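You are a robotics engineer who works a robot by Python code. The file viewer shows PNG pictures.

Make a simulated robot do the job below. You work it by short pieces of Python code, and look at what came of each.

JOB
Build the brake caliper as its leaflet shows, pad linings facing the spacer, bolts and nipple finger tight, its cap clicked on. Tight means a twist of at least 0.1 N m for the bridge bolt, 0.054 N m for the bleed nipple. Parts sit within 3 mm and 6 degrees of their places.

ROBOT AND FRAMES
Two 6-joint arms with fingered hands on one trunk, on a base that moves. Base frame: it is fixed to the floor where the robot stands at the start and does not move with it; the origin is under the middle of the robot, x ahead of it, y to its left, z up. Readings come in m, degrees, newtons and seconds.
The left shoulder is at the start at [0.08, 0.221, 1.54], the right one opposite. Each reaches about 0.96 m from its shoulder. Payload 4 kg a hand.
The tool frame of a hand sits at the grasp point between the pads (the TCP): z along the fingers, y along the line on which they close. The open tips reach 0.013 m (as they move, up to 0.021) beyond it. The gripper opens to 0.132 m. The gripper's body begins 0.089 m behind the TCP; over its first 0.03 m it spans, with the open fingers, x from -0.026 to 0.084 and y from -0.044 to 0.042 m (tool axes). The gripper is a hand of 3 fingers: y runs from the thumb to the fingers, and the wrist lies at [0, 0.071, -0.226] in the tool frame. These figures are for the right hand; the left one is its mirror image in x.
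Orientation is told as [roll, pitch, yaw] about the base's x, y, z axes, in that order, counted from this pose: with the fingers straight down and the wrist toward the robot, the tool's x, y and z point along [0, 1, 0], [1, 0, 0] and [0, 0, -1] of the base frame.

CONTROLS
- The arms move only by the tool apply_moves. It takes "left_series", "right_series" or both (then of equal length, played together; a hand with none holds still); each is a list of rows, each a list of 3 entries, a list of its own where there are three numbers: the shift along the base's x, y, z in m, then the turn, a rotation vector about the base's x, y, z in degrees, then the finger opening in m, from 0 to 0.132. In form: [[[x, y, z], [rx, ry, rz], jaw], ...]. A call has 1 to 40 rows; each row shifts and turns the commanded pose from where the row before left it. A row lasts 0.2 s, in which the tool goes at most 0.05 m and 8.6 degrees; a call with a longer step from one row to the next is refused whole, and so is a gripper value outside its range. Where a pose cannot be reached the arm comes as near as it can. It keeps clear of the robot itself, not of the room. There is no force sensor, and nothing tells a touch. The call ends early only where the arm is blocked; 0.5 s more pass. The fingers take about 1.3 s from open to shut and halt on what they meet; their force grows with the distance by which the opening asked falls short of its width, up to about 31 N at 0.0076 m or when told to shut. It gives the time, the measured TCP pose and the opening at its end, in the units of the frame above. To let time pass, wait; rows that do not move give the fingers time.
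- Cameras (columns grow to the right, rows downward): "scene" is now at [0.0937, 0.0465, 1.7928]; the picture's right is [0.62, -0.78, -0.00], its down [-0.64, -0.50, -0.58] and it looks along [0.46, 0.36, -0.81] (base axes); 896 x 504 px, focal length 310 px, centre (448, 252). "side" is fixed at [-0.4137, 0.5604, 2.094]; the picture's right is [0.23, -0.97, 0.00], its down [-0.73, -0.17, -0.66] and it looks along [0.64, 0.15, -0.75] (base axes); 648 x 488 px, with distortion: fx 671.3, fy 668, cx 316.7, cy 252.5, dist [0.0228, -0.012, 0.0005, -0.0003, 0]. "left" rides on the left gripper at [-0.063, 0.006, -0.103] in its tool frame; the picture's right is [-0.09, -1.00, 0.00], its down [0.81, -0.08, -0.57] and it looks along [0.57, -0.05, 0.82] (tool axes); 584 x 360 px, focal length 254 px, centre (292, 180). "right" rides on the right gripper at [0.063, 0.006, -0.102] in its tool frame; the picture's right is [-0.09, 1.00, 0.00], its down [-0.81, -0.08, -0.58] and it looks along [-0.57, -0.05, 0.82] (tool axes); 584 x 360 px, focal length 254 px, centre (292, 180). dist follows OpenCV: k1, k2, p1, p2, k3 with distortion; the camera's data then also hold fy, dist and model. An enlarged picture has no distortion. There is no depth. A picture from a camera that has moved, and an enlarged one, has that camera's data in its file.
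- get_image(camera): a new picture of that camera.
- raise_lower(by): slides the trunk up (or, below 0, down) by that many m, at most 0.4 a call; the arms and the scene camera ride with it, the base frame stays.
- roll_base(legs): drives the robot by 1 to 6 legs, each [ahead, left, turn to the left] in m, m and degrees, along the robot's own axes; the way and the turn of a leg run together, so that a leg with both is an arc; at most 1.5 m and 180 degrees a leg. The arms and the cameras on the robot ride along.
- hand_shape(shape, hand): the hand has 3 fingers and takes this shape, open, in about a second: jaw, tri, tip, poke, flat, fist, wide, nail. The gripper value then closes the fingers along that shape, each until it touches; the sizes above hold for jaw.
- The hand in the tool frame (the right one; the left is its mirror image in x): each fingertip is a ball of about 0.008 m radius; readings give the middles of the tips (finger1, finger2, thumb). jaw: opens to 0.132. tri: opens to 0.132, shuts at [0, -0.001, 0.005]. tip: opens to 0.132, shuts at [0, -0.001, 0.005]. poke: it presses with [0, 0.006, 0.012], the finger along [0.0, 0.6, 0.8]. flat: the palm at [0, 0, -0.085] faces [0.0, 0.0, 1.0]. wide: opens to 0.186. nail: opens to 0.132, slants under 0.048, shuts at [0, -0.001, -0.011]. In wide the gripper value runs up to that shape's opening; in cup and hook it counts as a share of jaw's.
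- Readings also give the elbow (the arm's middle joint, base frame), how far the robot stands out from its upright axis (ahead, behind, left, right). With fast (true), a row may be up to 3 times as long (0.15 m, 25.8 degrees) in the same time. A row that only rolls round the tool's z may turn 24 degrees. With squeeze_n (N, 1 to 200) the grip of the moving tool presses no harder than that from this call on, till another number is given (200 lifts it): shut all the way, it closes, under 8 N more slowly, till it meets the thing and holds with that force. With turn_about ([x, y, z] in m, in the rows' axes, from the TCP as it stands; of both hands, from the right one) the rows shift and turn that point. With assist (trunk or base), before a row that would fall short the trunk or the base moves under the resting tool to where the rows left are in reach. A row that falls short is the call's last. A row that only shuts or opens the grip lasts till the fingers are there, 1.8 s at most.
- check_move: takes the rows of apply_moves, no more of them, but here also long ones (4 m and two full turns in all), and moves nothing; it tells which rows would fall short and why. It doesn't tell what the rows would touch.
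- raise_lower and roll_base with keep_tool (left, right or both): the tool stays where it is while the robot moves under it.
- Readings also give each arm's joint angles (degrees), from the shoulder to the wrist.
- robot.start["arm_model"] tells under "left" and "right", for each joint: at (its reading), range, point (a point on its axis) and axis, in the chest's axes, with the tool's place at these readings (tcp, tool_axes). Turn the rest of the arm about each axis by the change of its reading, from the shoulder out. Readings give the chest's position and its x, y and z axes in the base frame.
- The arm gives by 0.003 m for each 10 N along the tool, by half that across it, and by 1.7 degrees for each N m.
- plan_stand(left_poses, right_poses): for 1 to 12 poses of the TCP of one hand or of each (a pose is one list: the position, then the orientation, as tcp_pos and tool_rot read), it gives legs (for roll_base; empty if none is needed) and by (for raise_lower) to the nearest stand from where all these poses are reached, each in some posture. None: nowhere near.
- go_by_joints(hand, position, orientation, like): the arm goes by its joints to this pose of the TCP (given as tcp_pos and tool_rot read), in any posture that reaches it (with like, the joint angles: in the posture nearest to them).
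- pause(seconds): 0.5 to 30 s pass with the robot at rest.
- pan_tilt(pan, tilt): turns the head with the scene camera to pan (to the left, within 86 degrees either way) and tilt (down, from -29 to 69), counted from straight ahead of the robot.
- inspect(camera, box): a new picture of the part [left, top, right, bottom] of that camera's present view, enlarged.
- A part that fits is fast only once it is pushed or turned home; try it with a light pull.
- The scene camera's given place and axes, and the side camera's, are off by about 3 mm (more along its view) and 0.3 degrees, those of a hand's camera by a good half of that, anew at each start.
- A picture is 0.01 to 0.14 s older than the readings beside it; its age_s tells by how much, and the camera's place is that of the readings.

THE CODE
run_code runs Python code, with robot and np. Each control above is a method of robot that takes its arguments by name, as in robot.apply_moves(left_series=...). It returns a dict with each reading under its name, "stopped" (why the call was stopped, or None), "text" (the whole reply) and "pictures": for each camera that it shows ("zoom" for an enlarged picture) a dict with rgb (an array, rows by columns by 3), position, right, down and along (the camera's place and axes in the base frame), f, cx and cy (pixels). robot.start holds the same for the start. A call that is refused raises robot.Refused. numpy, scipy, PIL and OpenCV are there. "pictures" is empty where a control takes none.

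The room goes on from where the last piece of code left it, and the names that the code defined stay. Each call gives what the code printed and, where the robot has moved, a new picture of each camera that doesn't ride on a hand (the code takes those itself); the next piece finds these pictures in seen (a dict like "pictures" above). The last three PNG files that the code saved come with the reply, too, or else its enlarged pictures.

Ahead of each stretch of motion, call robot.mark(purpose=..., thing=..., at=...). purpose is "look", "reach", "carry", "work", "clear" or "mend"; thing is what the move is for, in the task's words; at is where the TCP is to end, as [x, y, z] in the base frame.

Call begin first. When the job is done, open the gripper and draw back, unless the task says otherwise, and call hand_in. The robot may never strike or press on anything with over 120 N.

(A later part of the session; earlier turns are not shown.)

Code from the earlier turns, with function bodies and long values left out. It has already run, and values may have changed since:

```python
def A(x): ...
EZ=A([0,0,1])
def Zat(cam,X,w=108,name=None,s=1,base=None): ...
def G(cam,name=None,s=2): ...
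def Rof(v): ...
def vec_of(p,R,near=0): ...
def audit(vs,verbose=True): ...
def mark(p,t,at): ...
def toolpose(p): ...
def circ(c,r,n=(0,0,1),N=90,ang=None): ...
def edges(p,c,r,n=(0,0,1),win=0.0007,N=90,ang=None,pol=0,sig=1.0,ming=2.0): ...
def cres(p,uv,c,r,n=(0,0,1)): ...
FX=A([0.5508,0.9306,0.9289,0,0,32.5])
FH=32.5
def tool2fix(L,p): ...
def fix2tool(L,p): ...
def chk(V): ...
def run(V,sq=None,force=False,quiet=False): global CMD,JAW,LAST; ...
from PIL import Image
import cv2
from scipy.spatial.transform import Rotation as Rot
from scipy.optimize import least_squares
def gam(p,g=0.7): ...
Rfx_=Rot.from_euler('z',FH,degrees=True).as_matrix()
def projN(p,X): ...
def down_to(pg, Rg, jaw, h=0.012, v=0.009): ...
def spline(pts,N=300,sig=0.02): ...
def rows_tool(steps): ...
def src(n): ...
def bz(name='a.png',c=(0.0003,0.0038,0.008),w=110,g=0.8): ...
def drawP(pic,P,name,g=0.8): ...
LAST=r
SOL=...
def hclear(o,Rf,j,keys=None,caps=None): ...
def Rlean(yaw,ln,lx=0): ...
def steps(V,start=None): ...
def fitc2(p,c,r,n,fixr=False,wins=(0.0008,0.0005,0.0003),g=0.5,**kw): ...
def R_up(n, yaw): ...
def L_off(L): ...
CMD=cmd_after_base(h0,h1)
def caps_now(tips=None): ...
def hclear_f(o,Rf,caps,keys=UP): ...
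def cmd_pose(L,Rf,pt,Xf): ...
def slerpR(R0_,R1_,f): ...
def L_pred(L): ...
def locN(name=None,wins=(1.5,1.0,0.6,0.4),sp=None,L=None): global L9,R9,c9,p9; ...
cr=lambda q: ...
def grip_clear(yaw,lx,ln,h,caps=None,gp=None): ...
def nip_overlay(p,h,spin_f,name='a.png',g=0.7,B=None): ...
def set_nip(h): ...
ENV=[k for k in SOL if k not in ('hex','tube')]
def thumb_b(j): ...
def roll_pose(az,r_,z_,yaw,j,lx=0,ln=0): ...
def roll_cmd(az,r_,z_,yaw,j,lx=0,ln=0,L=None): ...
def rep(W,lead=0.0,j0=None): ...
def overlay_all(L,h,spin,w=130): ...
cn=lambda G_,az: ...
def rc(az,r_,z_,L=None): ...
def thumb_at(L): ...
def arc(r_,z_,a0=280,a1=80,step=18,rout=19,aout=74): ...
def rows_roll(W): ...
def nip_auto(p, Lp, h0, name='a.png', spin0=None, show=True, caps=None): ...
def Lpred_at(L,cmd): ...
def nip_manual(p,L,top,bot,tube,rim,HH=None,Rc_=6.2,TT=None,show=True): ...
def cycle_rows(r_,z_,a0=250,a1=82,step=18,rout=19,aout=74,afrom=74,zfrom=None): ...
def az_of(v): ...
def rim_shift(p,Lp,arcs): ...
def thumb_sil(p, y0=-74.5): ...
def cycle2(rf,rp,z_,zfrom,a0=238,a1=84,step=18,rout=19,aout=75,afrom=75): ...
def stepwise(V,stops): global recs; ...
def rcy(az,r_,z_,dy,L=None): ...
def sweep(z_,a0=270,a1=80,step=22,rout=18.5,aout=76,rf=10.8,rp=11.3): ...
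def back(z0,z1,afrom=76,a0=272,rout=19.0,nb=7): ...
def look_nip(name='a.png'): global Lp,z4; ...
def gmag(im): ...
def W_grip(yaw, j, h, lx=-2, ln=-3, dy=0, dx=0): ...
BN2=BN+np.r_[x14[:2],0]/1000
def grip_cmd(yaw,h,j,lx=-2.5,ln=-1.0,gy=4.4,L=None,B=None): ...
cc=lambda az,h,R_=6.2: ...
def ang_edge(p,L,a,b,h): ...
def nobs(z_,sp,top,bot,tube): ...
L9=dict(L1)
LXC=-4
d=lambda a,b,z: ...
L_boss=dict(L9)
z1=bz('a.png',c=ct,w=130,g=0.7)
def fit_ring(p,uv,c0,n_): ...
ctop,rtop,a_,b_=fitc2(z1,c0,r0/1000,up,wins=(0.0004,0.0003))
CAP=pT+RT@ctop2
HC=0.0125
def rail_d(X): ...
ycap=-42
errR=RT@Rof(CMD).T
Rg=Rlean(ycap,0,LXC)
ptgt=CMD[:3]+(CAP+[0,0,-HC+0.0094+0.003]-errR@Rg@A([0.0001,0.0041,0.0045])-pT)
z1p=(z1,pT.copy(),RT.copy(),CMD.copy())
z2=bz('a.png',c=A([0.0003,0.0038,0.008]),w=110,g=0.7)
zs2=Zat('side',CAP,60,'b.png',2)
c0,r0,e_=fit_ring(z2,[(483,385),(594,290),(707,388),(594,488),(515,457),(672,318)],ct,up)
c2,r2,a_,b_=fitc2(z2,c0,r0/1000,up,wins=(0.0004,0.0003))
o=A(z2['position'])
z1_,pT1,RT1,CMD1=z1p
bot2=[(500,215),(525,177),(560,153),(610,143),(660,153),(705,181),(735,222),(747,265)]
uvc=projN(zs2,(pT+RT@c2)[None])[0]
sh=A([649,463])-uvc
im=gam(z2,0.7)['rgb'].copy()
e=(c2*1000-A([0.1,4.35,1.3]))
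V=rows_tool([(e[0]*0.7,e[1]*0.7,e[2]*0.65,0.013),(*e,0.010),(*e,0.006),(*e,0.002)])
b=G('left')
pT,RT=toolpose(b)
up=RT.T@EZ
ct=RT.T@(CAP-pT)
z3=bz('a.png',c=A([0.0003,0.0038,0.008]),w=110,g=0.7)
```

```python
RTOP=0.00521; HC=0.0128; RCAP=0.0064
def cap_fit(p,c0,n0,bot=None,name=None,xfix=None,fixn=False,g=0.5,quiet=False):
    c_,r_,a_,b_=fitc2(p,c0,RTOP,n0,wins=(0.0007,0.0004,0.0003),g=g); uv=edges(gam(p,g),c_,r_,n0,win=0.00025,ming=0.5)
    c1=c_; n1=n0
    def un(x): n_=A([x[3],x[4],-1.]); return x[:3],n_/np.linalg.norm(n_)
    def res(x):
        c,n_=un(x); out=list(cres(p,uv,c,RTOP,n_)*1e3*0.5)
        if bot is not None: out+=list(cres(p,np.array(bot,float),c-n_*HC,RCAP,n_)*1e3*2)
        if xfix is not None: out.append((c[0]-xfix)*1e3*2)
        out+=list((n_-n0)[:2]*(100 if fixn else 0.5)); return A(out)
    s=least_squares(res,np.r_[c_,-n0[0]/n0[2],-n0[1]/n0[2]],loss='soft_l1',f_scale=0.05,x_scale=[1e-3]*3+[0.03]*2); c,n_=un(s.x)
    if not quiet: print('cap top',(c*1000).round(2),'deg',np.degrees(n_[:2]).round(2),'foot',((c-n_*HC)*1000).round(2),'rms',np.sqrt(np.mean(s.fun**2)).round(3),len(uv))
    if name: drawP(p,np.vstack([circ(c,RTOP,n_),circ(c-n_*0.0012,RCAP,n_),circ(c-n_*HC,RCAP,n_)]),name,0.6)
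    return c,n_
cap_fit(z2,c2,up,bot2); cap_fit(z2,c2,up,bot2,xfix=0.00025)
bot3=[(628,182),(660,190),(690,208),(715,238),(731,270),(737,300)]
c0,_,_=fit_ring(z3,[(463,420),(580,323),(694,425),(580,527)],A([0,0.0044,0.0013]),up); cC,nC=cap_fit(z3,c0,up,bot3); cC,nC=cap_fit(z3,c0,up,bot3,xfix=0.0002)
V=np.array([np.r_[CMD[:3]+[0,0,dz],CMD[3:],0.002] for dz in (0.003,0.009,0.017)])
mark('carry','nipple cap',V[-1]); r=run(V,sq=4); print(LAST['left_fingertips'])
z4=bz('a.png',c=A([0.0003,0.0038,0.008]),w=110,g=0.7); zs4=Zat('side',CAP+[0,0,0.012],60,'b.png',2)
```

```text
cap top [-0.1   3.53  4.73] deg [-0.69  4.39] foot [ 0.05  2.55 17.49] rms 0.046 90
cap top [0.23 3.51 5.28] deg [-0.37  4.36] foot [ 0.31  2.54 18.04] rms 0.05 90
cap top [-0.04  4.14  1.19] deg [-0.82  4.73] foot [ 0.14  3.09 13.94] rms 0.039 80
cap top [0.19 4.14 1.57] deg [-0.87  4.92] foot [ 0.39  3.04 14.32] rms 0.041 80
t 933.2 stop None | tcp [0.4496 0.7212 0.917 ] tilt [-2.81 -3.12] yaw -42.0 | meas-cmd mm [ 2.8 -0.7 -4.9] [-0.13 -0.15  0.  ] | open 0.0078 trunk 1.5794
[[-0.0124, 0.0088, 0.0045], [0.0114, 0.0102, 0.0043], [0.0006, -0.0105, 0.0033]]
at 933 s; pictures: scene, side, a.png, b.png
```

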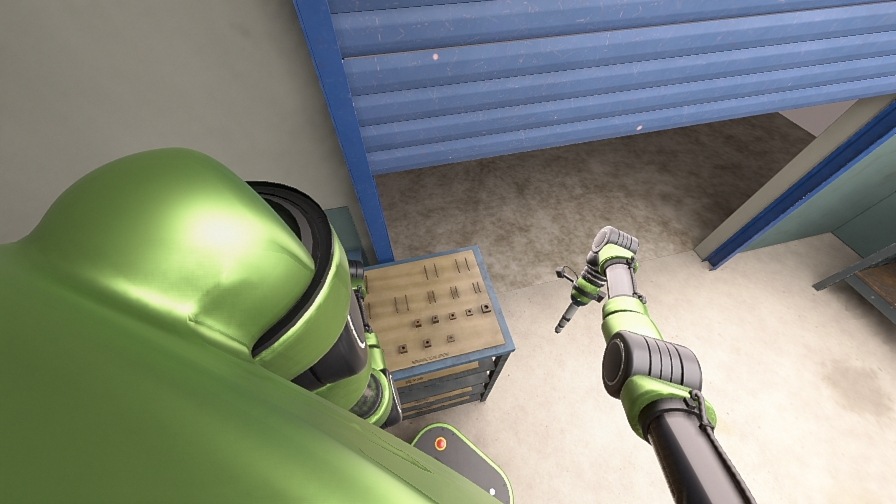

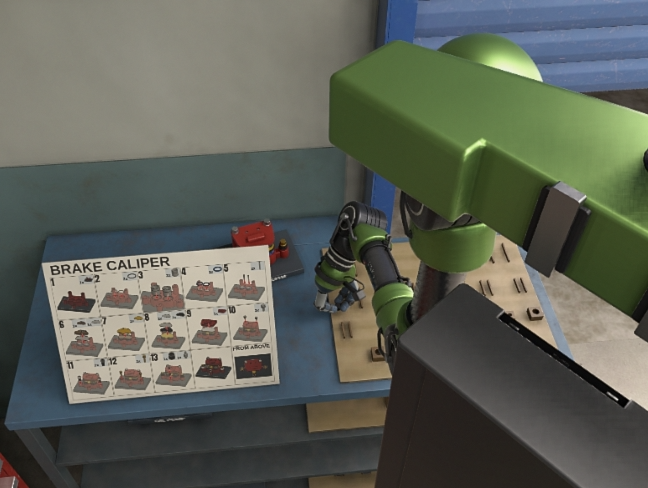

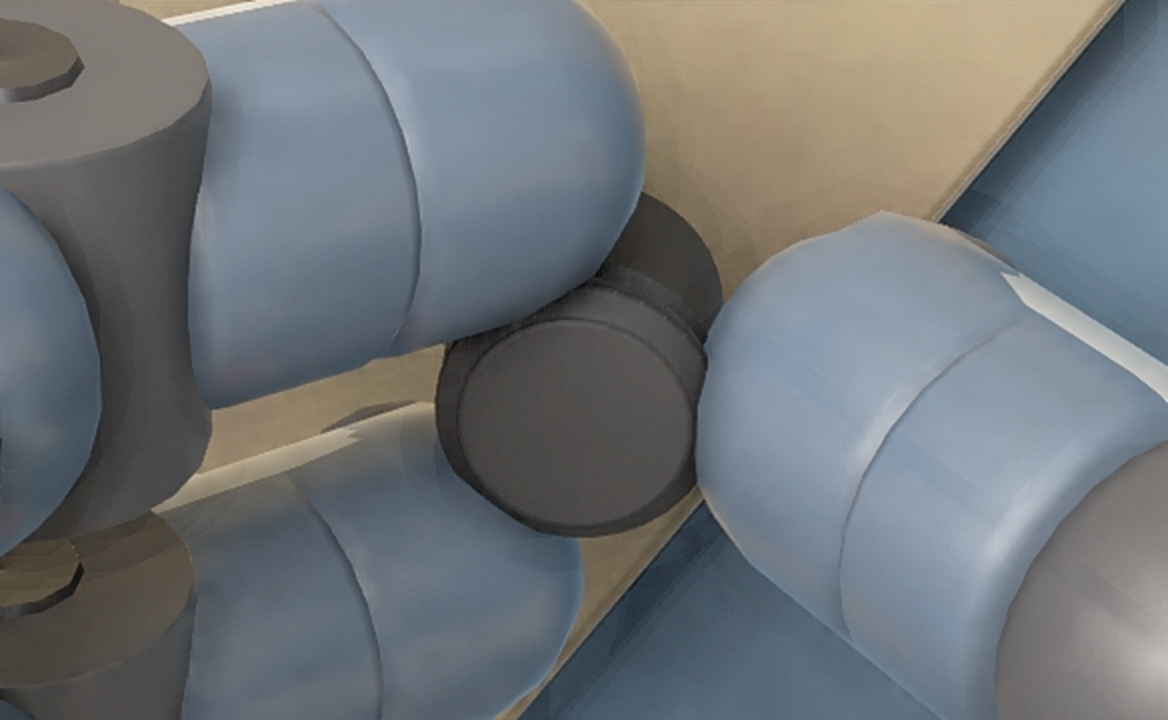

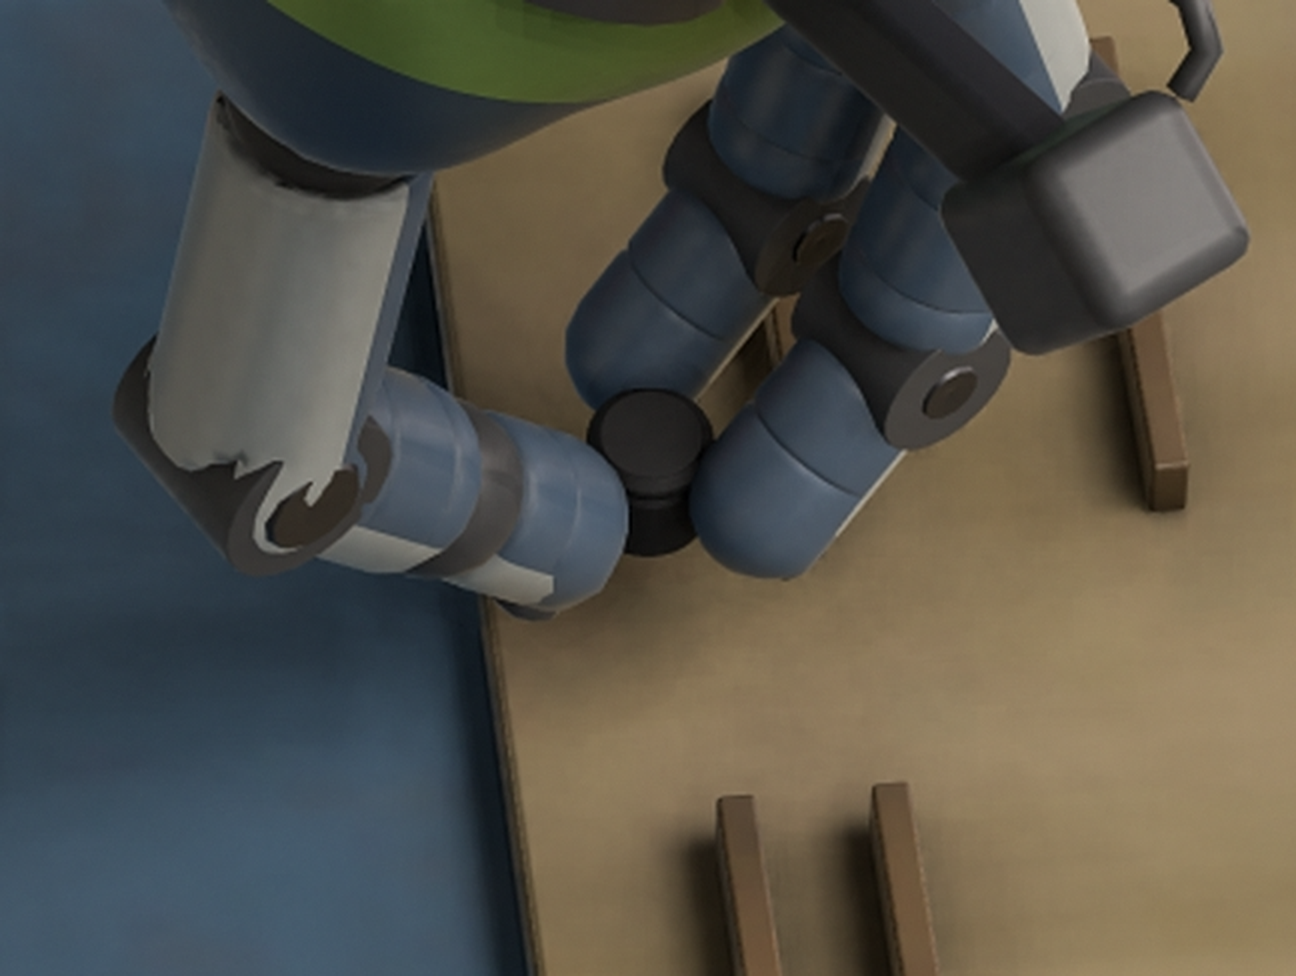

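```python
bot4=[(642,193),(665,204),(690,226),(708,253),(719,283),(721,306)]
c0,_,_=fit_ring(z4,[(457,418),(578,319),(692,422),(578,528)],A([0,0.0044,0.0013]),up); cC,nC=cap_fit(z4,c0,up,bot4); cC,nC=cap_fit(z4,c0,up,bot4,xfix=0.0,name='a.png')
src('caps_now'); print(SOL['tab'][1:],SOL['tab'][0].shape if hasattr(SOL['tab'][0],'shape') else type(SOL['tab'][0])); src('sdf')
capsC=caps_now()
def cap_pose(yaw,hf,tl=0.0,taz=180,dxy=(0,0)):
    # cap's foot hf mm above the boss on the nipple's axis; axis leaning tl deg toward azimuth taz
    Rf=R_up(nC,yaw-FH); Rf=Rot.from_rotvec(np.radians(tl)*A([-np.sin(np.radians(taz)),np.cos(np.radians(taz)),0])).as_matrix()@Rf
    return (BN2*1000+[dxy[0],dxy[1],hf])-Rf@((cC-nC*HC)*1000),Rf
for y in (-76,-80,-83,-86,-90):
    row=[]
    for hf in (24,21,19,17,15,13,11,9.1):
        cl=hclear_f(*cap_pose(y,hf),capsC,ENV); k=min(cl,key=cl.get); row.append('%.1f%s-%s'%(cl[k],k[0],k[1][:3]))
    print(y,' '.join(row))
```

```text
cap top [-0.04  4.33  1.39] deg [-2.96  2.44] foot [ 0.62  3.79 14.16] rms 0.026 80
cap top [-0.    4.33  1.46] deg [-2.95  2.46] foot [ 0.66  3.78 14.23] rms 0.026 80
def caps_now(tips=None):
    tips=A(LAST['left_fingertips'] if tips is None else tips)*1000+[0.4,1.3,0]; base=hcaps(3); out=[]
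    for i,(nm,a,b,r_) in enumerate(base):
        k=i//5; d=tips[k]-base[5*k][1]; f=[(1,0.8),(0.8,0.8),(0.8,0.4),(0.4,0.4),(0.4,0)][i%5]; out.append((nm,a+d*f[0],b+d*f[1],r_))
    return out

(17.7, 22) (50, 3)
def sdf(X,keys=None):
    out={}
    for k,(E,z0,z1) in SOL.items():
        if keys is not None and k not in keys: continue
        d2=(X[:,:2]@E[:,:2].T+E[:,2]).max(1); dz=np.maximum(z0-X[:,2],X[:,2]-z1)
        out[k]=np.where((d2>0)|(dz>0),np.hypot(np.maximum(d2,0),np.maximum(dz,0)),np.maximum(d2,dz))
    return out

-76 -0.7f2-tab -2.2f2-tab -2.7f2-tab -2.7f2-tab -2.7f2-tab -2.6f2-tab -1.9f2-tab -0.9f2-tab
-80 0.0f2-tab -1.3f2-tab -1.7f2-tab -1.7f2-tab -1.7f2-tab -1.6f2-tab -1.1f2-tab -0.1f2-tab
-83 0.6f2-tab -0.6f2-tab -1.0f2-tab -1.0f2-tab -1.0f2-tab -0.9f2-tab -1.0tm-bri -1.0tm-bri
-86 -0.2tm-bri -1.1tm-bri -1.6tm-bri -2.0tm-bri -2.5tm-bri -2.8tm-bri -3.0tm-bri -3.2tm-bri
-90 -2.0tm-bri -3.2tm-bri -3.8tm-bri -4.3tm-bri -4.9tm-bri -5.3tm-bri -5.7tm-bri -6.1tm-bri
at 933 s; pictures: a.png
```

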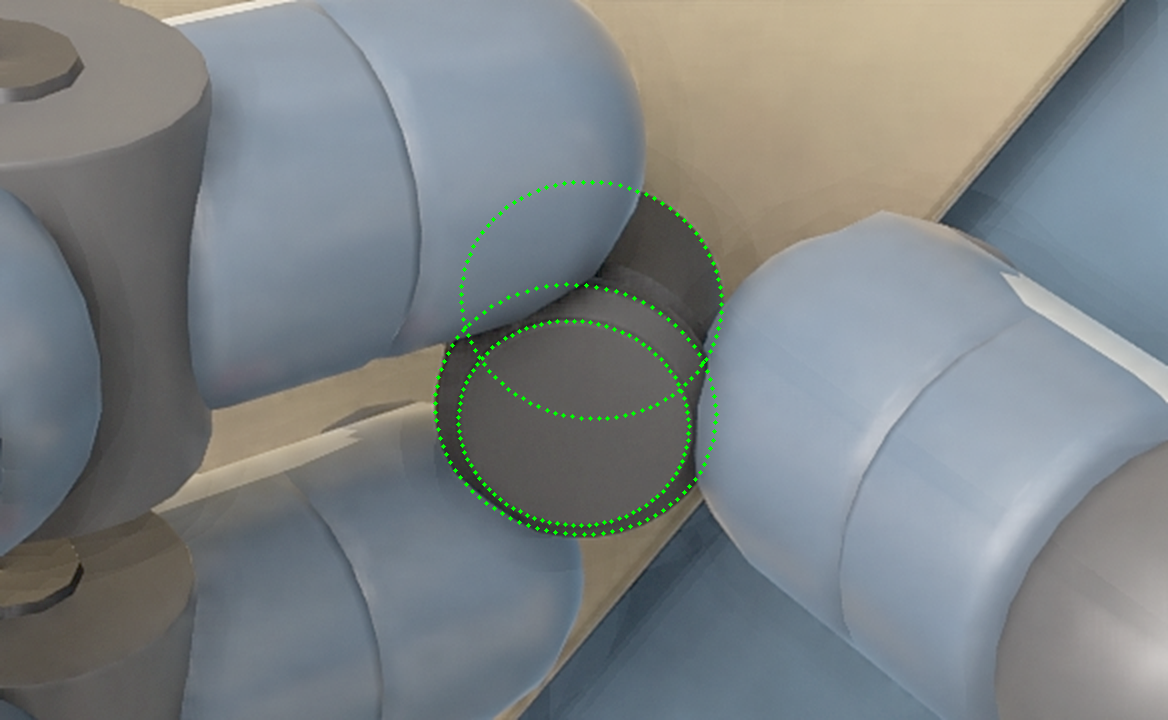

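```python
capsC=[(nm,a,b,(8.4 if nm in('f1','f2','t') else r_)) for nm,a,b,r_ in caps_now()]
def capW(yaw,hf,ln,lx,dxy=(0,0)):
    Rf=Rlean(yaw-FH,ln,lx); return (BN2*1000+[dxy[0],dxy[1],hf])-Rf@((cC-nC*HC)*1000),Rf
for y in (-80,-83,-85):
  for ln,lx in ((0,-2.5),(-2,-2.5),(-2,-0.5),(-4,-1)):
    row=[]
    for hf in (24,21,19,17,15,13,11,9.1):
        cl=hclear_f(*capW(y,hf,ln,lx),capsC,ENV); k=min(cl,key=cl.get); row.append('%.1f%s-%s'%(cl[k],k[0],k[1][:3]))
    n_=Rlean(y-FH,ln,lx)@nC; print(y,ln,lx,np.degrees(n_[:2]).round(1),' '.join(row))
```

```text
-80 0 -2.5 [-2.7  1.2] 1.5f2-tab -0.0f2-tab -0.5f2-tab -0.6f2-tab -0.6f2-tab -0.6f2-tab -0.2f2-tab 0.6f2-tab
-80 -2 -2.5 [-4.6  1.9] 1.8f2-tab 0.3f2-tab -0.3f2-tab -0.5f2-tab -0.5f2-tab -0.4f2-tab -0.1f2-tab 0.6f2-tab
-80 -2 -0.5 [-5.3  0.1] 1.9f2-tab 0.5f2-tab -0.1f2-tab -0.1f2-tab -0.1f2-tab -0.1f2-tab 0.2f2-tab 1.0f2-tab
-80 -4 -1 [-7.   1.3] 2.3f2-tab 0.7f2-tab 0.1f2-tab -0.0f2-tab -0.0f2-tab -0.0f2-tab 0.2f2-tab 0.9f2-tab
-83 0 -2.5 [-2.6  1.3] 2.0f2-tab 0.6f2-tab 0.1f2-tab 0.1f2-tab 0.1f2-tab 0.1f2-tab 0.5f2-tab 1.1tm-bri
-83 -2 -2.5 [-4.4  2.2] 2.4f2-tab 0.9f2-tab 0.3f2-tab 0.2f2-tab 0.2f2-tab 0.2f2-tab 0.5f2-tab 1.2f2-tab
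-83 -2 -0.5 [-5.3  0.4] 2.5f2-tab 1.1f2-tab 0.6f2-tab 0.5f2-tab 0.5f2-tab 0.6f2-tab 0.9f2-tab 1.6f2-tab
-83 -4 -1 [-6.9  1.7] 2.8f2-tab 1.3f2-tab 0.8f2-tab 0.6f2-tab 0.6f2-tab 0.6f2-tab 0.9f2-tab 1.5f2-tab
-85 0 -2.5 [-2.6  1.4] 1.7tm-bri 1.0f2-tab 0.6f2-tab 0.4tm-bri 0.1tm-bri -0.1tm-bri -0.2tm-bri -0.2tm-bri
-85 -2 -2.5 [-4.4  2.3] 2.6tm-bri 1.3f2-tab 0.8f2-tab 0.7f2-tab 0.7f2-tab 0.7f2-tab 1.0f2-tab 1.2tm-bri
-85 -2 -0.5 [-5.3  0.5] 2.8f2-tab 1.5f2-tab 1.1f2-tab 1.0f2-tab 1.0f2-tab 1.0f2-tab 1.3f2-tab 1.4tm-bri
-85 -4 -1 [-6.8  1.9] 3.2f2-tab 1.8f2-tab 1.2f2-tab 1.1f2-tab 1.1f2-tab 1.1f2-tab 1.3f2-tab 1.9f2-tab
at 933 s; pictures: none, as the robot has not moved
```

```python
YC,LNC,LXCc=-85,-2.5,-1.0
def cap_cmd(hf,dxy=(0,0),L=None,yaw=None,ln=None,lx=None,j=0.002):
    o,Rf=capW(YC if yaw is None else yaw,hf,LNC if ln is None else ln,LXCc if lx is None else lx,dxy); return np.r_[cmd_pose(L9 if L is None else L,Rf,np.zeros(3),o/1000),j]
vh=cap_cmd(26.5,(-4,0),L_boss); v1=cap_cmd(32,(-14,-4),L_boss); print(vh.round(4),v1.round(4))
pts=[CMD[:3],CMD[:3]+[0.003,0.006,0.018],A([0.474,0.778,0.958]),A([0.496,0.862,0.974]),v1[:3],vh[:3]]
P,t=spline(pts,N=300,sig=0.016); f=np.clip((t-0.005)/(t[-1]-0.02),0,1); f=0.6*f+0.4*f*f*(3-2*f)
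Rs=[slerpR(Rof(CMD),Rof(vh),x) for x in f]
sl=np.interp(t,[0,0.03,t[-1]-0.06,t[-1]-0.015,t[-1]],[0.012,0.032,0.032,0.012,0.007]); s=np.r_[0,np.cumsum(np.diff(t)/sl[1:])]; n=int(np.ceil(s[-1]+1)); k=np.arange(n)+0.5; sp=np.minimum(1,np.minimum(k+0.3,n-k+0.3)/1.3); idx=np.interp(np.cumsum(sp)/sp.sum()*s[-1],s,np.arange(len(s))).round().astype(int)
V=np.array([np.r_[vec_of(P[i],Rs[i],-65),0.002] for i in idx]); a_=audit(V); print(len(V),steps(V),a_,chk(V))
capsCC=capsC+[('cap',cC*1000-nC*4,(cC-nC*HC)*1000+nC*4,7.5)]
for v in V:
    o=Rfx_.T@(v[:3]+L_off(L_boss)-FX[:3])*1000; Rf=Rfx_.T@Rof(v)@Rof(L_boss['cmd']).T@Rfx_@L_boss['R']; print(o.round(1),round(v[5],1),hclear(o,Rf,3,ENV+['hex','tube'],capsCC))
```

```text
[  0.5041   0.9095   0.968   -0.7042  -2.757  -84.8445   0.002 ] [  0.4978   0.9007   0.9735  -0.7042  -2.757  -84.8445   0.002 ]
11 (np.float64(0.029), np.float64(7.57)) {'joint': (13.286, 0), 'elbow': (82.895, 10), 'leaf': (0.038, 10), 'camleaf': (0.034, 5), 'post': (0.13, 3), 'wall': (0.15, 10)} ok
[-193.4 -121.2   -4.4] -42.4 (99,)
[-180.9 -113.5    9.6] -46.1 (99,)
[-157.6  -99.1   18.7] -52.3 (99,)
[-135.1  -82.7   26.3] -59.5 (94.2, 'tp', 'tube')
[-114.1  -63.4   31.6] -67.1 (69.6, 'tm', 'tube')
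[-93.2 -44.   36.9] -74.3 (46.3, 'td', 'tube')
[-75.  -24.8  40.1] -80.1 (29.2, 't', 'tube')
[-64.4 -10.2  40. ] -83.4 (18.8, 't', 'tube')
[-56.7  -1.4  38.7] -84.8 (12.6, 'cap', 'tube')
[-50.2   3.   36.1] -84.8 (6.6, 'cap', 'tube')
[-46.8   4.7  34.4] -84.8 (4.0, 'cap', 'tube')
at 933 s; pictures: scene, side
```

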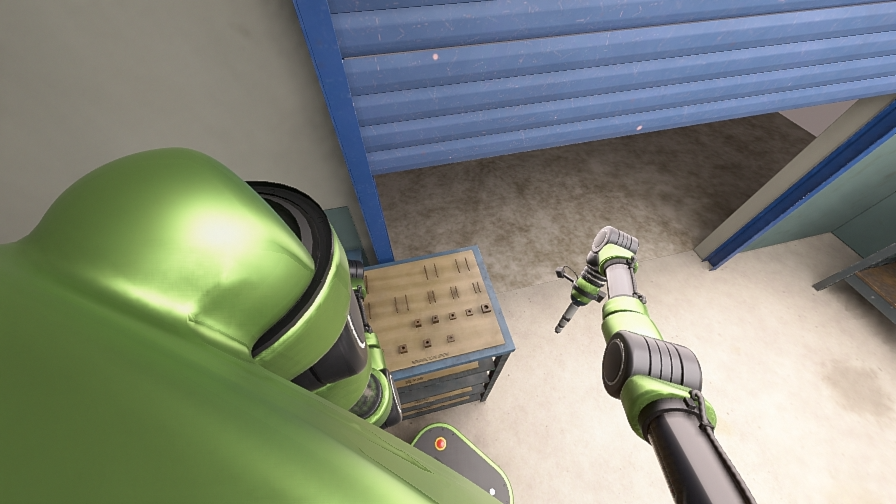

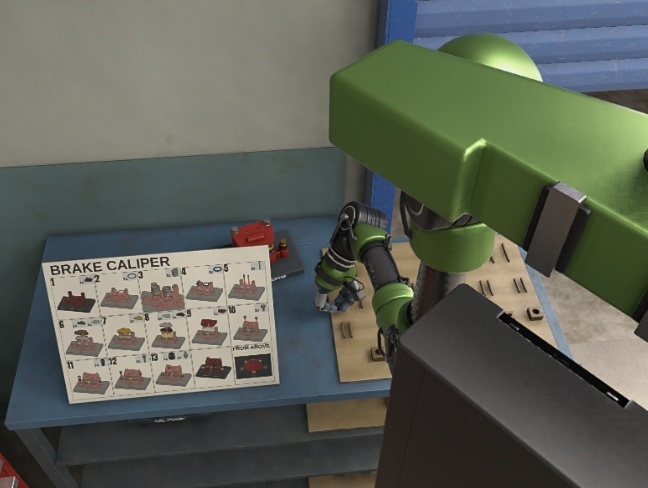

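```python
mark('carry','nipple cap',V[-1]); r=run(V,sq=4,force=True); print(LAST['left_fingertips'])
Lp=L_pred(L_boss); z5=bz('a.png',c=A([0.0003,0.0038,0.016]),w=110,g=0.7); G('left','c.png')
try: locN('b.png',L=Lp,wins=(2.5,1.5,1.0,0.6,0.4))
except Exception as e: print(e)
```

```text
t 935.8 stop None | tcp [0.5068 0.9088 0.9639] tilt [-0.93 -2.8 ] yaw -84.47 | meas-cmd mm [ 2.7 -0.7 -4.1] [-0.23 -0.05  0.37] | open 0.0076 trunk 1.5784
[[-0.0112, 0.0077, 0.004], [0.0119, 0.0101, 0.0042], [-0.0001, -0.0095, 0.003]]
part at [ 44.47 -17.51  -9.4 ] a [ 0.8858 -0.463   0.0318] up [ 0.0458  0.0191 -0.9988] n 330 inl 257 med 0.048 g [18.8  24.15  1.88  9.97  4.45  3.53 12.  ]
tool [ -47.1     4.77   34.11   -2.18   -1.82 -117.56] vs pred [-0.29  0.04 -0.31]
at 936 s; pictures: scene, side, a.png, c.png, b.png
```

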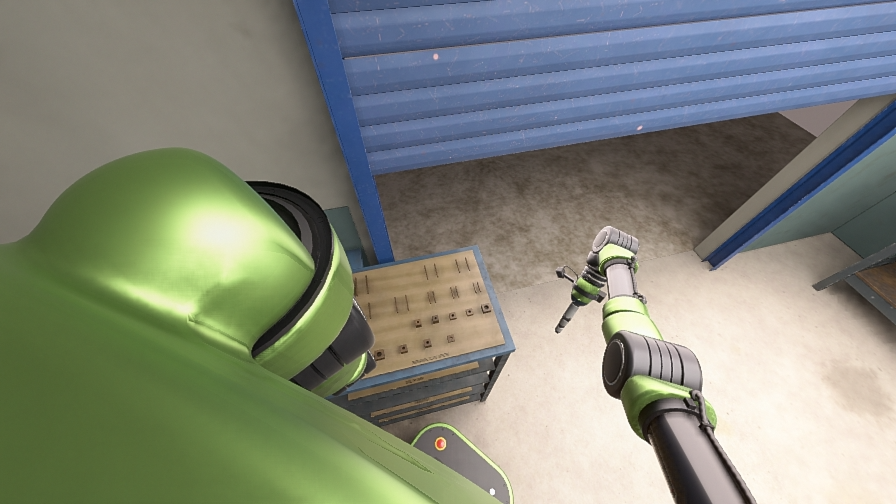

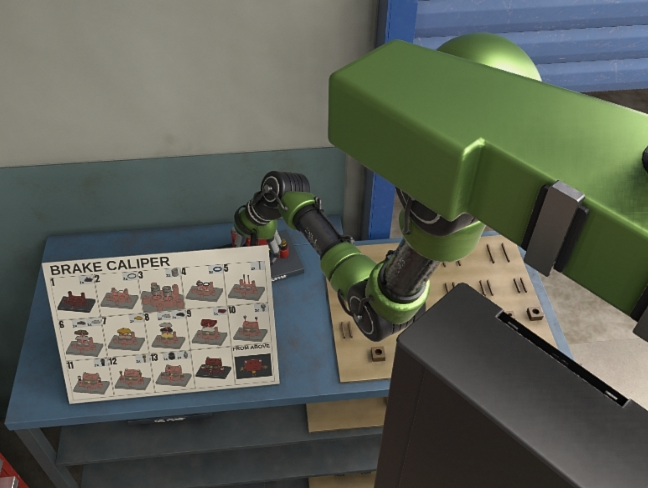

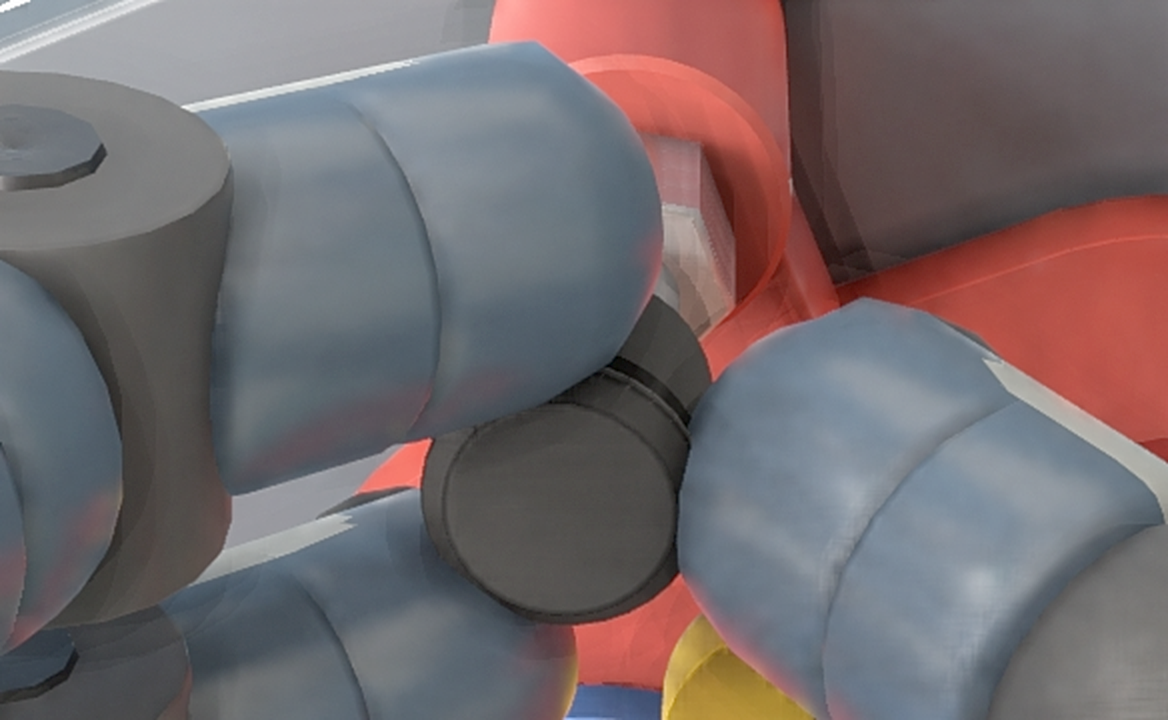

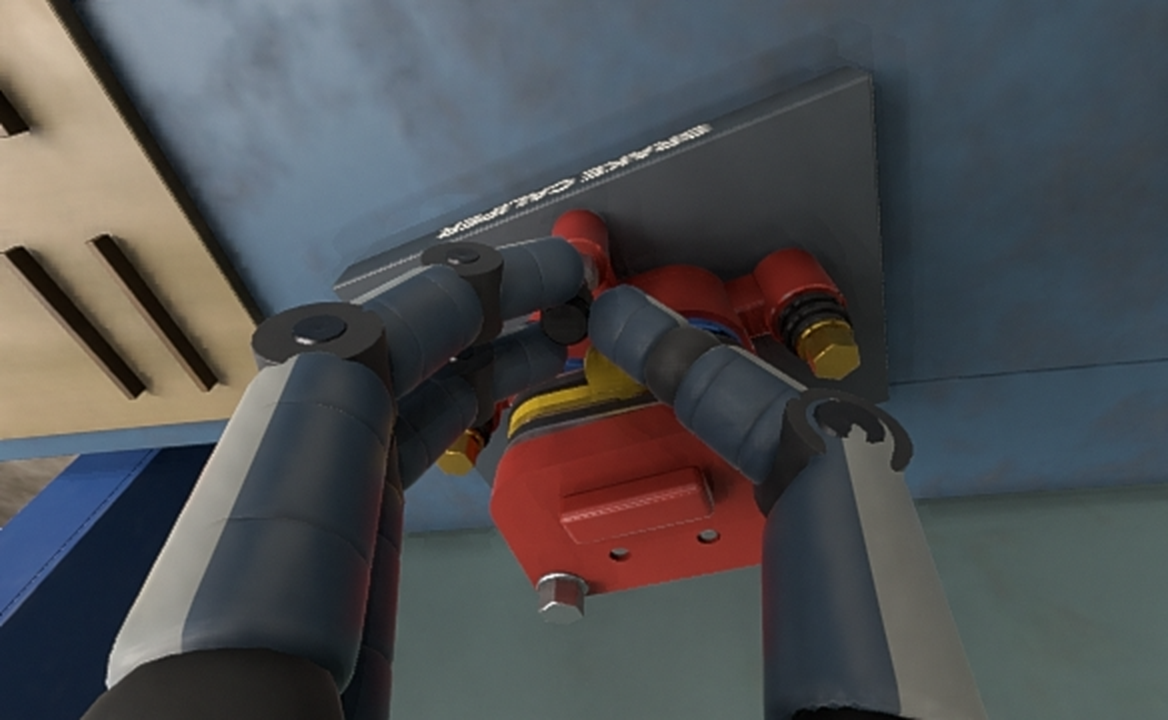

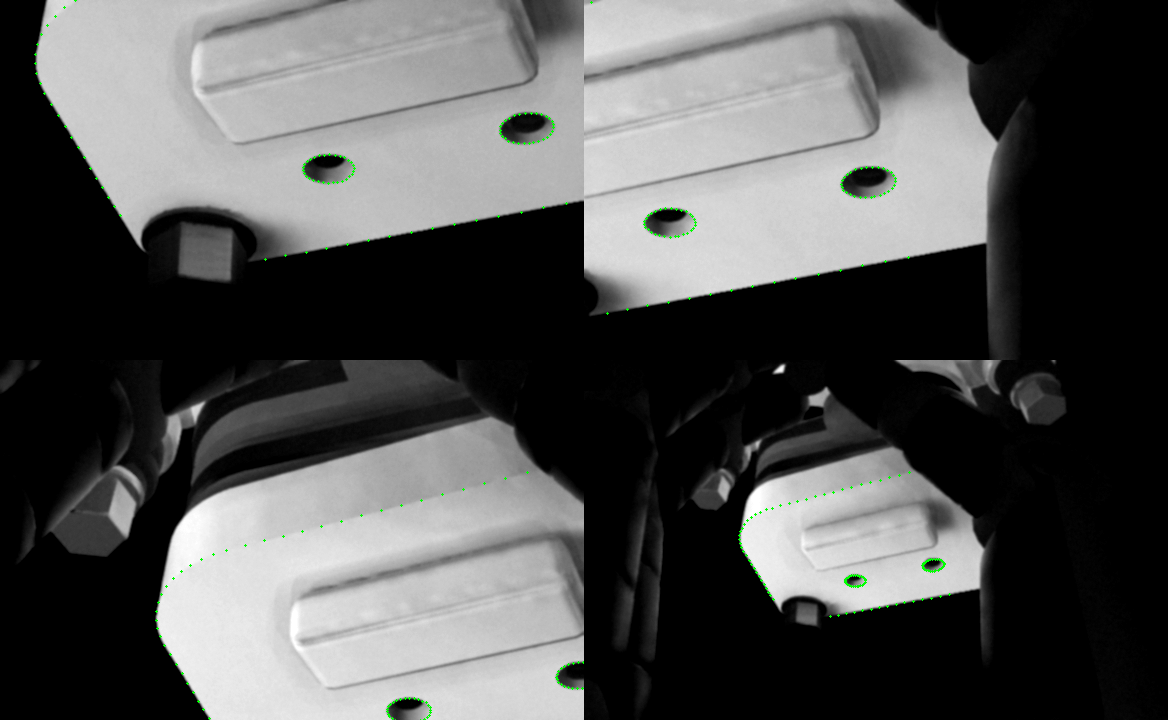

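```python
bot5=[(655,296),(675,311),(692,331),(704,354),(711,378)]
c0,_,_=fit_ring(z5,[(443,505),(562,403),(677,508),(562,614)],cC,nC); cap_fit(z5,c0,nC,bot5); cC,nC=cap_fit(z5,c0,nC,bot5,xfix=0.0001)
obs=[(z5,(699,209),cc(90+26.5,9.0),1),(z5,(700,143),cc(90+26.5,0.7),1),(z5,(735,308),cc(30+26.5,9.0),1),(z5,(735,240),cc(30+26.5,0.7),1)]
uv=projN(z5,np.array([fix2tool(L9,o_[2]) for o_ in obs])); print((np.array([o_[1] for o_ in obs])-uv).round(1))
ne_=L9['R'].T@EZ
Pn=np.vstack([circ(fix2tool(L9,BN2),0.0089,ne_),circ(fix2tool(L9,BN2+[0,0,-0.0006]),0.0094,ne_),circ(fix2tool(L9,BN2+[0,0,0.0091]),0.003,ne_,40),circ(fix2tool(L9,BN2+[0,0,0.0185]),0.003,ne_,40),circ(cC-nC*HC,RCAP,nC),circ(cC,RTOP,nC),np.array([fix2tool(L9,cc(a+30+26.5,h)) for a in range(0,360,60) for h in (0.7,9)])])
drawP(z5,Pn,'a.png',0.7)
print('foot rel nipple',((tool2fix(L9,cC-nC*HC)-BN2)*1000).round(2),'axis',np.degrees((L9['R']@nC)[:2]).round(1))
```

```text
cap top [-0.28  4.57  0.92] deg [-4.67  4.1 ] foot [ 0.76  3.66 13.64] rms 0.039 82
cap top [0.09 4.56 1.52] deg [-4.55  4.32] foot [ 1.1   3.6  14.24] rms 0.043 82
[[-0.9 -3.2]
 [-1.4 -0.4]
 [ 0.1 -0.2]
 [ 0.1  3. ]]
foot rel nipple [-3.79 -0.04 26.2 ] axis [-7.8  0.4]
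at 936 s; pictures: a.png
```

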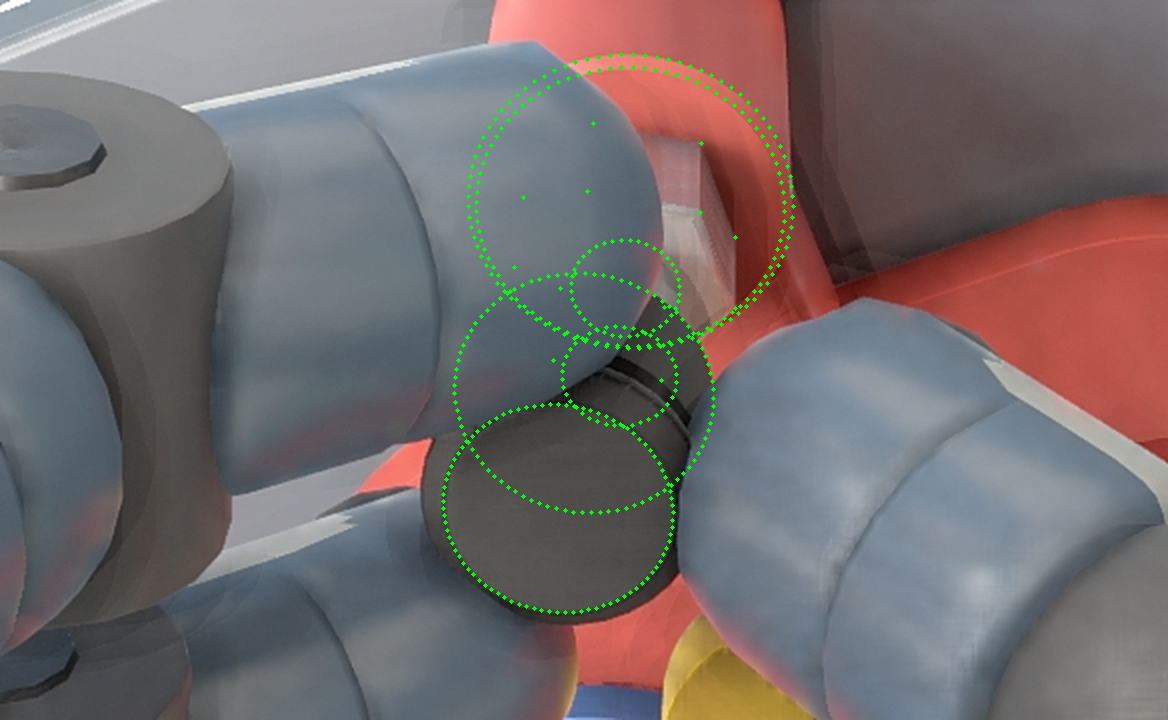

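```python
capsC=[(nm,a,b,(8.4 if nm in('f1','f2','t') else r_)) for nm,a,b,r_ in caps_now()]
for y in (-83,-84,-85):
  for ln,lx in ((0.5,-2.5),(-0.5,-2),(-1,-1.5),(-2,-2)):
    row=[]
    for hf in (24,21,19,17,15,13,11,9.1):
        cl=hclear_f(*capW(y,hf,ln,lx),capsC,ENV); k=min(cl,key=cl.get); row.append('%.1f%s-%s'%(cl[k],k[0],k[1][:3]))
    n_=Rlean(y-FH,ln,lx)@nC; print(y,ln,lx,np.degrees(n_[:2]).round(1),' '.join(row))
```

```text
-83 0.5 -2.5 [-4.4  0.1] 2.0f2-tab 0.6f2-tab 0.2f2-tab 0.1f2-tab 0.1f2-tab 0.1f2-tab 0.5f2-tab 1.2f2-tab
-83 -0.5 -2 [-5.6  0.1] 2.2f2-tab 0.8f2-tab 0.3f2-tab 0.3f2-tab 0.3f2-tab 0.3f2-tab 0.6f2-tab 1.3f2-tab
-83 -1 -1.5 [-6.2 -0.2] 2.4f2-tab 0.9f2-tab 0.5f2-tab 0.4f2-tab 0.4f2-tab 0.4f2-tab 0.7f2-tab 1.4f2-tab
-83 -2 -2 [-6.9  0.7] 2.5f2-tab 1.0f2-tab 0.5f2-tab 0.4f2-tab 0.4f2-tab 0.4f2-tab 0.6f2-tab 1.3f2-tab
-84 0.5 -2.5 [-4.4  0.2] 2.2f2-tab 0.9f2-tab 0.4f2-tab 0.3f2-tab 0.3f2-tab 0.3f2-tab 0.7f2-tab 1.0tm-bri
-84 -0.5 -2 [-5.6  0.2] 2.4f2-tab 1.0f2-tab 0.6f2-tab 0.5f2-tab 0.5f2-tab 0.5f2-tab 0.8f2-tab 1.5f2-tab
-84 -1 -1.5 [-6.2 -0.1] 2.5f2-tab 1.2f2-tab 0.7f2-tab 0.6f2-tab 0.6f2-tab 0.6f2-tab 0.9f2-tab 1.6f2-tab
-84 -2 -2 [-6.9  0.8] 2.7f2-tab 1.2f2-tab 0.7f2-tab 0.6f2-tab 0.6f2-tab 0.6f2-tab 0.9f2-tab 1.5f2-tab
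-85 0.5 -2.5 [-4.4  0.2] 2.4f2-tab 1.1f2-tab 0.6f2-tab 0.6f2-tab 0.6f2-tab 0.6tm-bri 0.4tm-bri 0.3tm-bri
-85 -0.5 -2 [-5.5  0.3] 2.6f2-tab 1.3f2-tab 0.8f2-tab 0.7f2-tab 0.7f2-tab 0.7f2-tab 1.0f2-tab 1.0tm-bri
-85 -1 -1.5 [-6.2  0. ] 2.7f2-tab 1.4f2-tab 0.9f2-tab 0.8f2-tab 0.8f2-tab 0.8f2-tab 1.1f2-tab 1.5tm-bri
-85 -2 -2 [-6.9  0.9] 2.9f2-tab 1.4f2-tab 0.9f2-tab 0.8f2-tab 0.8f2-tab 0.8f2-tab 1.1f2-tab 1.7f2-tab
at 936 s; pictures: none, as the robot has not moved
```

```python
YC,LNC,LXCc=-85,-0.5,-2.0
V=np.array([cap_cmd(24.8,(-2.2,0),ln=-1.7,lx=-1.4),cap_cmd(22.6,(-0.6,0),ln=-0.8,lx=-1.8),cap_cmd(21.3,(-0.1,0))]); print(chk(V),((V[:,:3]-CMD[:3])*1000).round(1))
def cap_look(name='a.png',cz=0.014):
    global z5
    Lp=L_pred(L9); z5=bz(None,c=A([0.0003,0.0038,cz]),w=100); locN(L=Lp,wins=(1.5,1.0,0.6,0.4)); ne_=L9['R'].T@EZ
    c_,r_,a_,b_=fitc2(z5,cC,RTOP,nC,wins=(0.001,0.0006,0.0003)); print('top ring',(c_*1000).round(2),round(r_*1000,2),a_,b_,'tips',LAST['left_fingertips'])
    Pn=np.vstack([circ(fix2tool(L9,BN2),0.0089,ne_,45),circ(fix2tool(L9,BN2+[0,0,0.0193]),0.003,ne_,20),np.array([fix2tool(L9,cc(a+30+26.5,h)) for a in range(0,360,60) for h in (0.7,9)])])
    drawP(z5,Pn,name,0.6); return c_
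mark('carry','nipple cap',V[-1]); r=run(V,sq=4,force=True); c0=cap_look()
```

```text
ok [[ 1.5  1.  -1.4]
 [ 3.1  2.  -3.6]
 [ 3.6  2.3 -4.9]]
t 936.8 stop None | tcp [0.511  0.9113 0.9596] tilt [-1.71 -0.97] yaw -84.29 | meas-cmd mm [ 3.3 -0.5 -3.5] [ 0.08 -0.26  0.51] | open 0.0076 trunk 1.5784
part at [ 40.83 -15.28 -15.51] a [ 0.8873 -0.4612 -0.0008] up [ 0.015   0.0306 -0.9994] n 314 inl 249 med 0.048 g [18.8  24.15  1.88  9.97  4.45  3.53 12.  ]
tool [ -43.18    4.84   29.55   -1.95    0.04 -117.47] vs pred [-0.34  0.08  0.35]
top ring [0.15 4.54 1.51] 5.24 65 87 tips [[-0.0112, 0.0077, 0.004], [0.0119, 0.0101, 0.0042], [-0.0001, -0.0095, 0.003]]
at 937 s; pictures: scene, side, a.png
```

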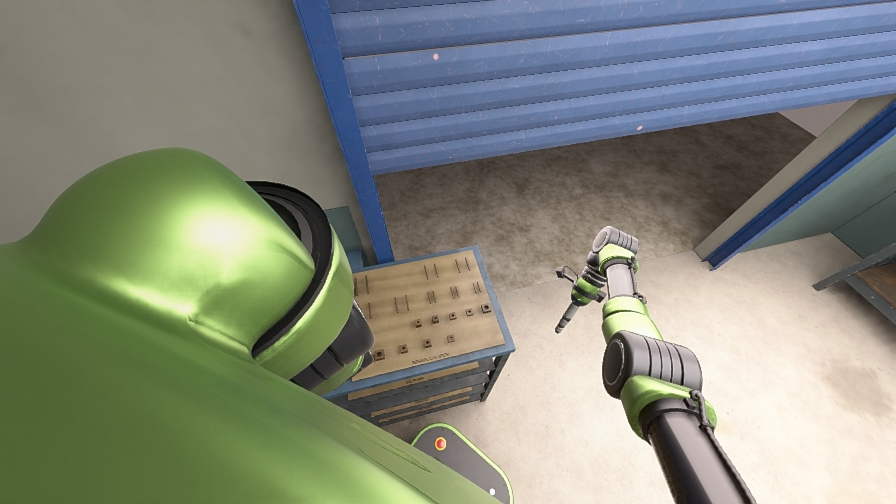

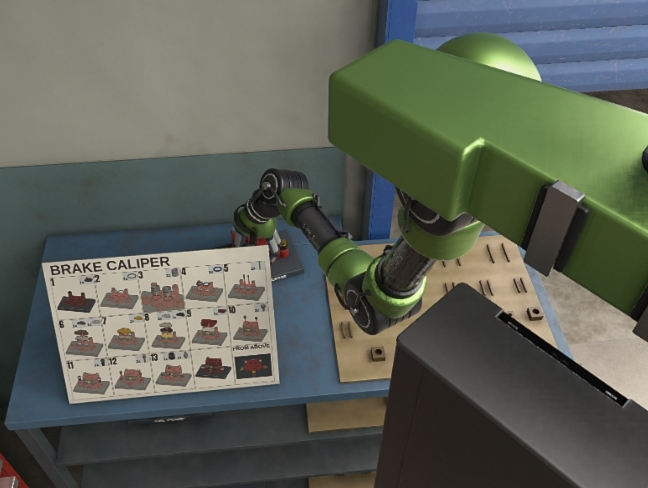

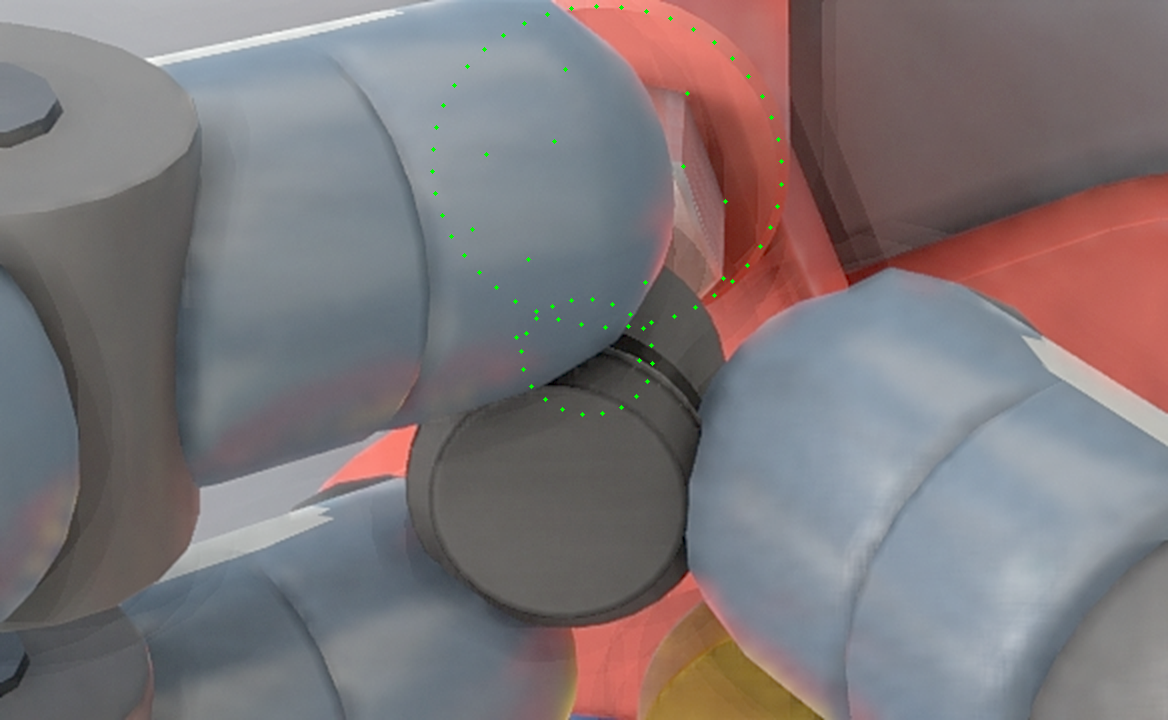

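```python
print('foot rel nipple',((tool2fix(L9,cC-nC*HC)-BN2)*1000).round(2),'axis',np.degrees((L9['R']@nC)[:2]).round(1))
V=np.array([cap_cmd(h,(0.0,0)) for h in (20.2,18.7,17.2)]); print(chk(V),((V[:,:3]-CMD[:3])*1000).round(1))
mark('work','nipple cap',V[-1]); r=run(V,sq=4,force=True); c0=cap_look()
print('foot rel nipple',((tool2fix(L9,cC-nC*HC)-BN2)*1000).round(2))
```

```text
foot rel nipple [-0.33  0.1  21.64] axis [-6.   0.2]
ok [[ 0.4  0.2 -1.5]
 [ 0.4  0.2 -3. ]
 [ 0.4  0.2 -4.5]]
t 938.0 stop None | tcp [0.5111 0.9116 0.9552] tilt [-2.25 -0.62] yaw -84.39 | meas-cmd mm [ 3.  -0.3 -3.5] [-0.18 -0.24  0.44] | open 0.0076 trunk 1.5784
part at [ 39.71 -14.56 -20.55] a [ 0.8878 -0.4601 -0.0141] up [ 0.0043  0.0389 -0.9992] n 297 inl 224 med 0.048 g [18.8  24.15  1.88  9.97  4.45  3.53 12.  ]
tool [ -42.14    4.71   25.06   -2.1     0.81 -117.41] vs pred [ 0.61 -0.05 -0.04]
top ring [0.17 4.57 1.51] 5.24 58 84 tips [[-0.0112, 0.0077, 0.004], [0.0119, 0.0101, 0.0042], [-0.0001, -0.0095, 0.003]]
foot rel nipple [ 0.53 -0.07 17.17]
at 938 s; pictures: scene, side, a.png
```

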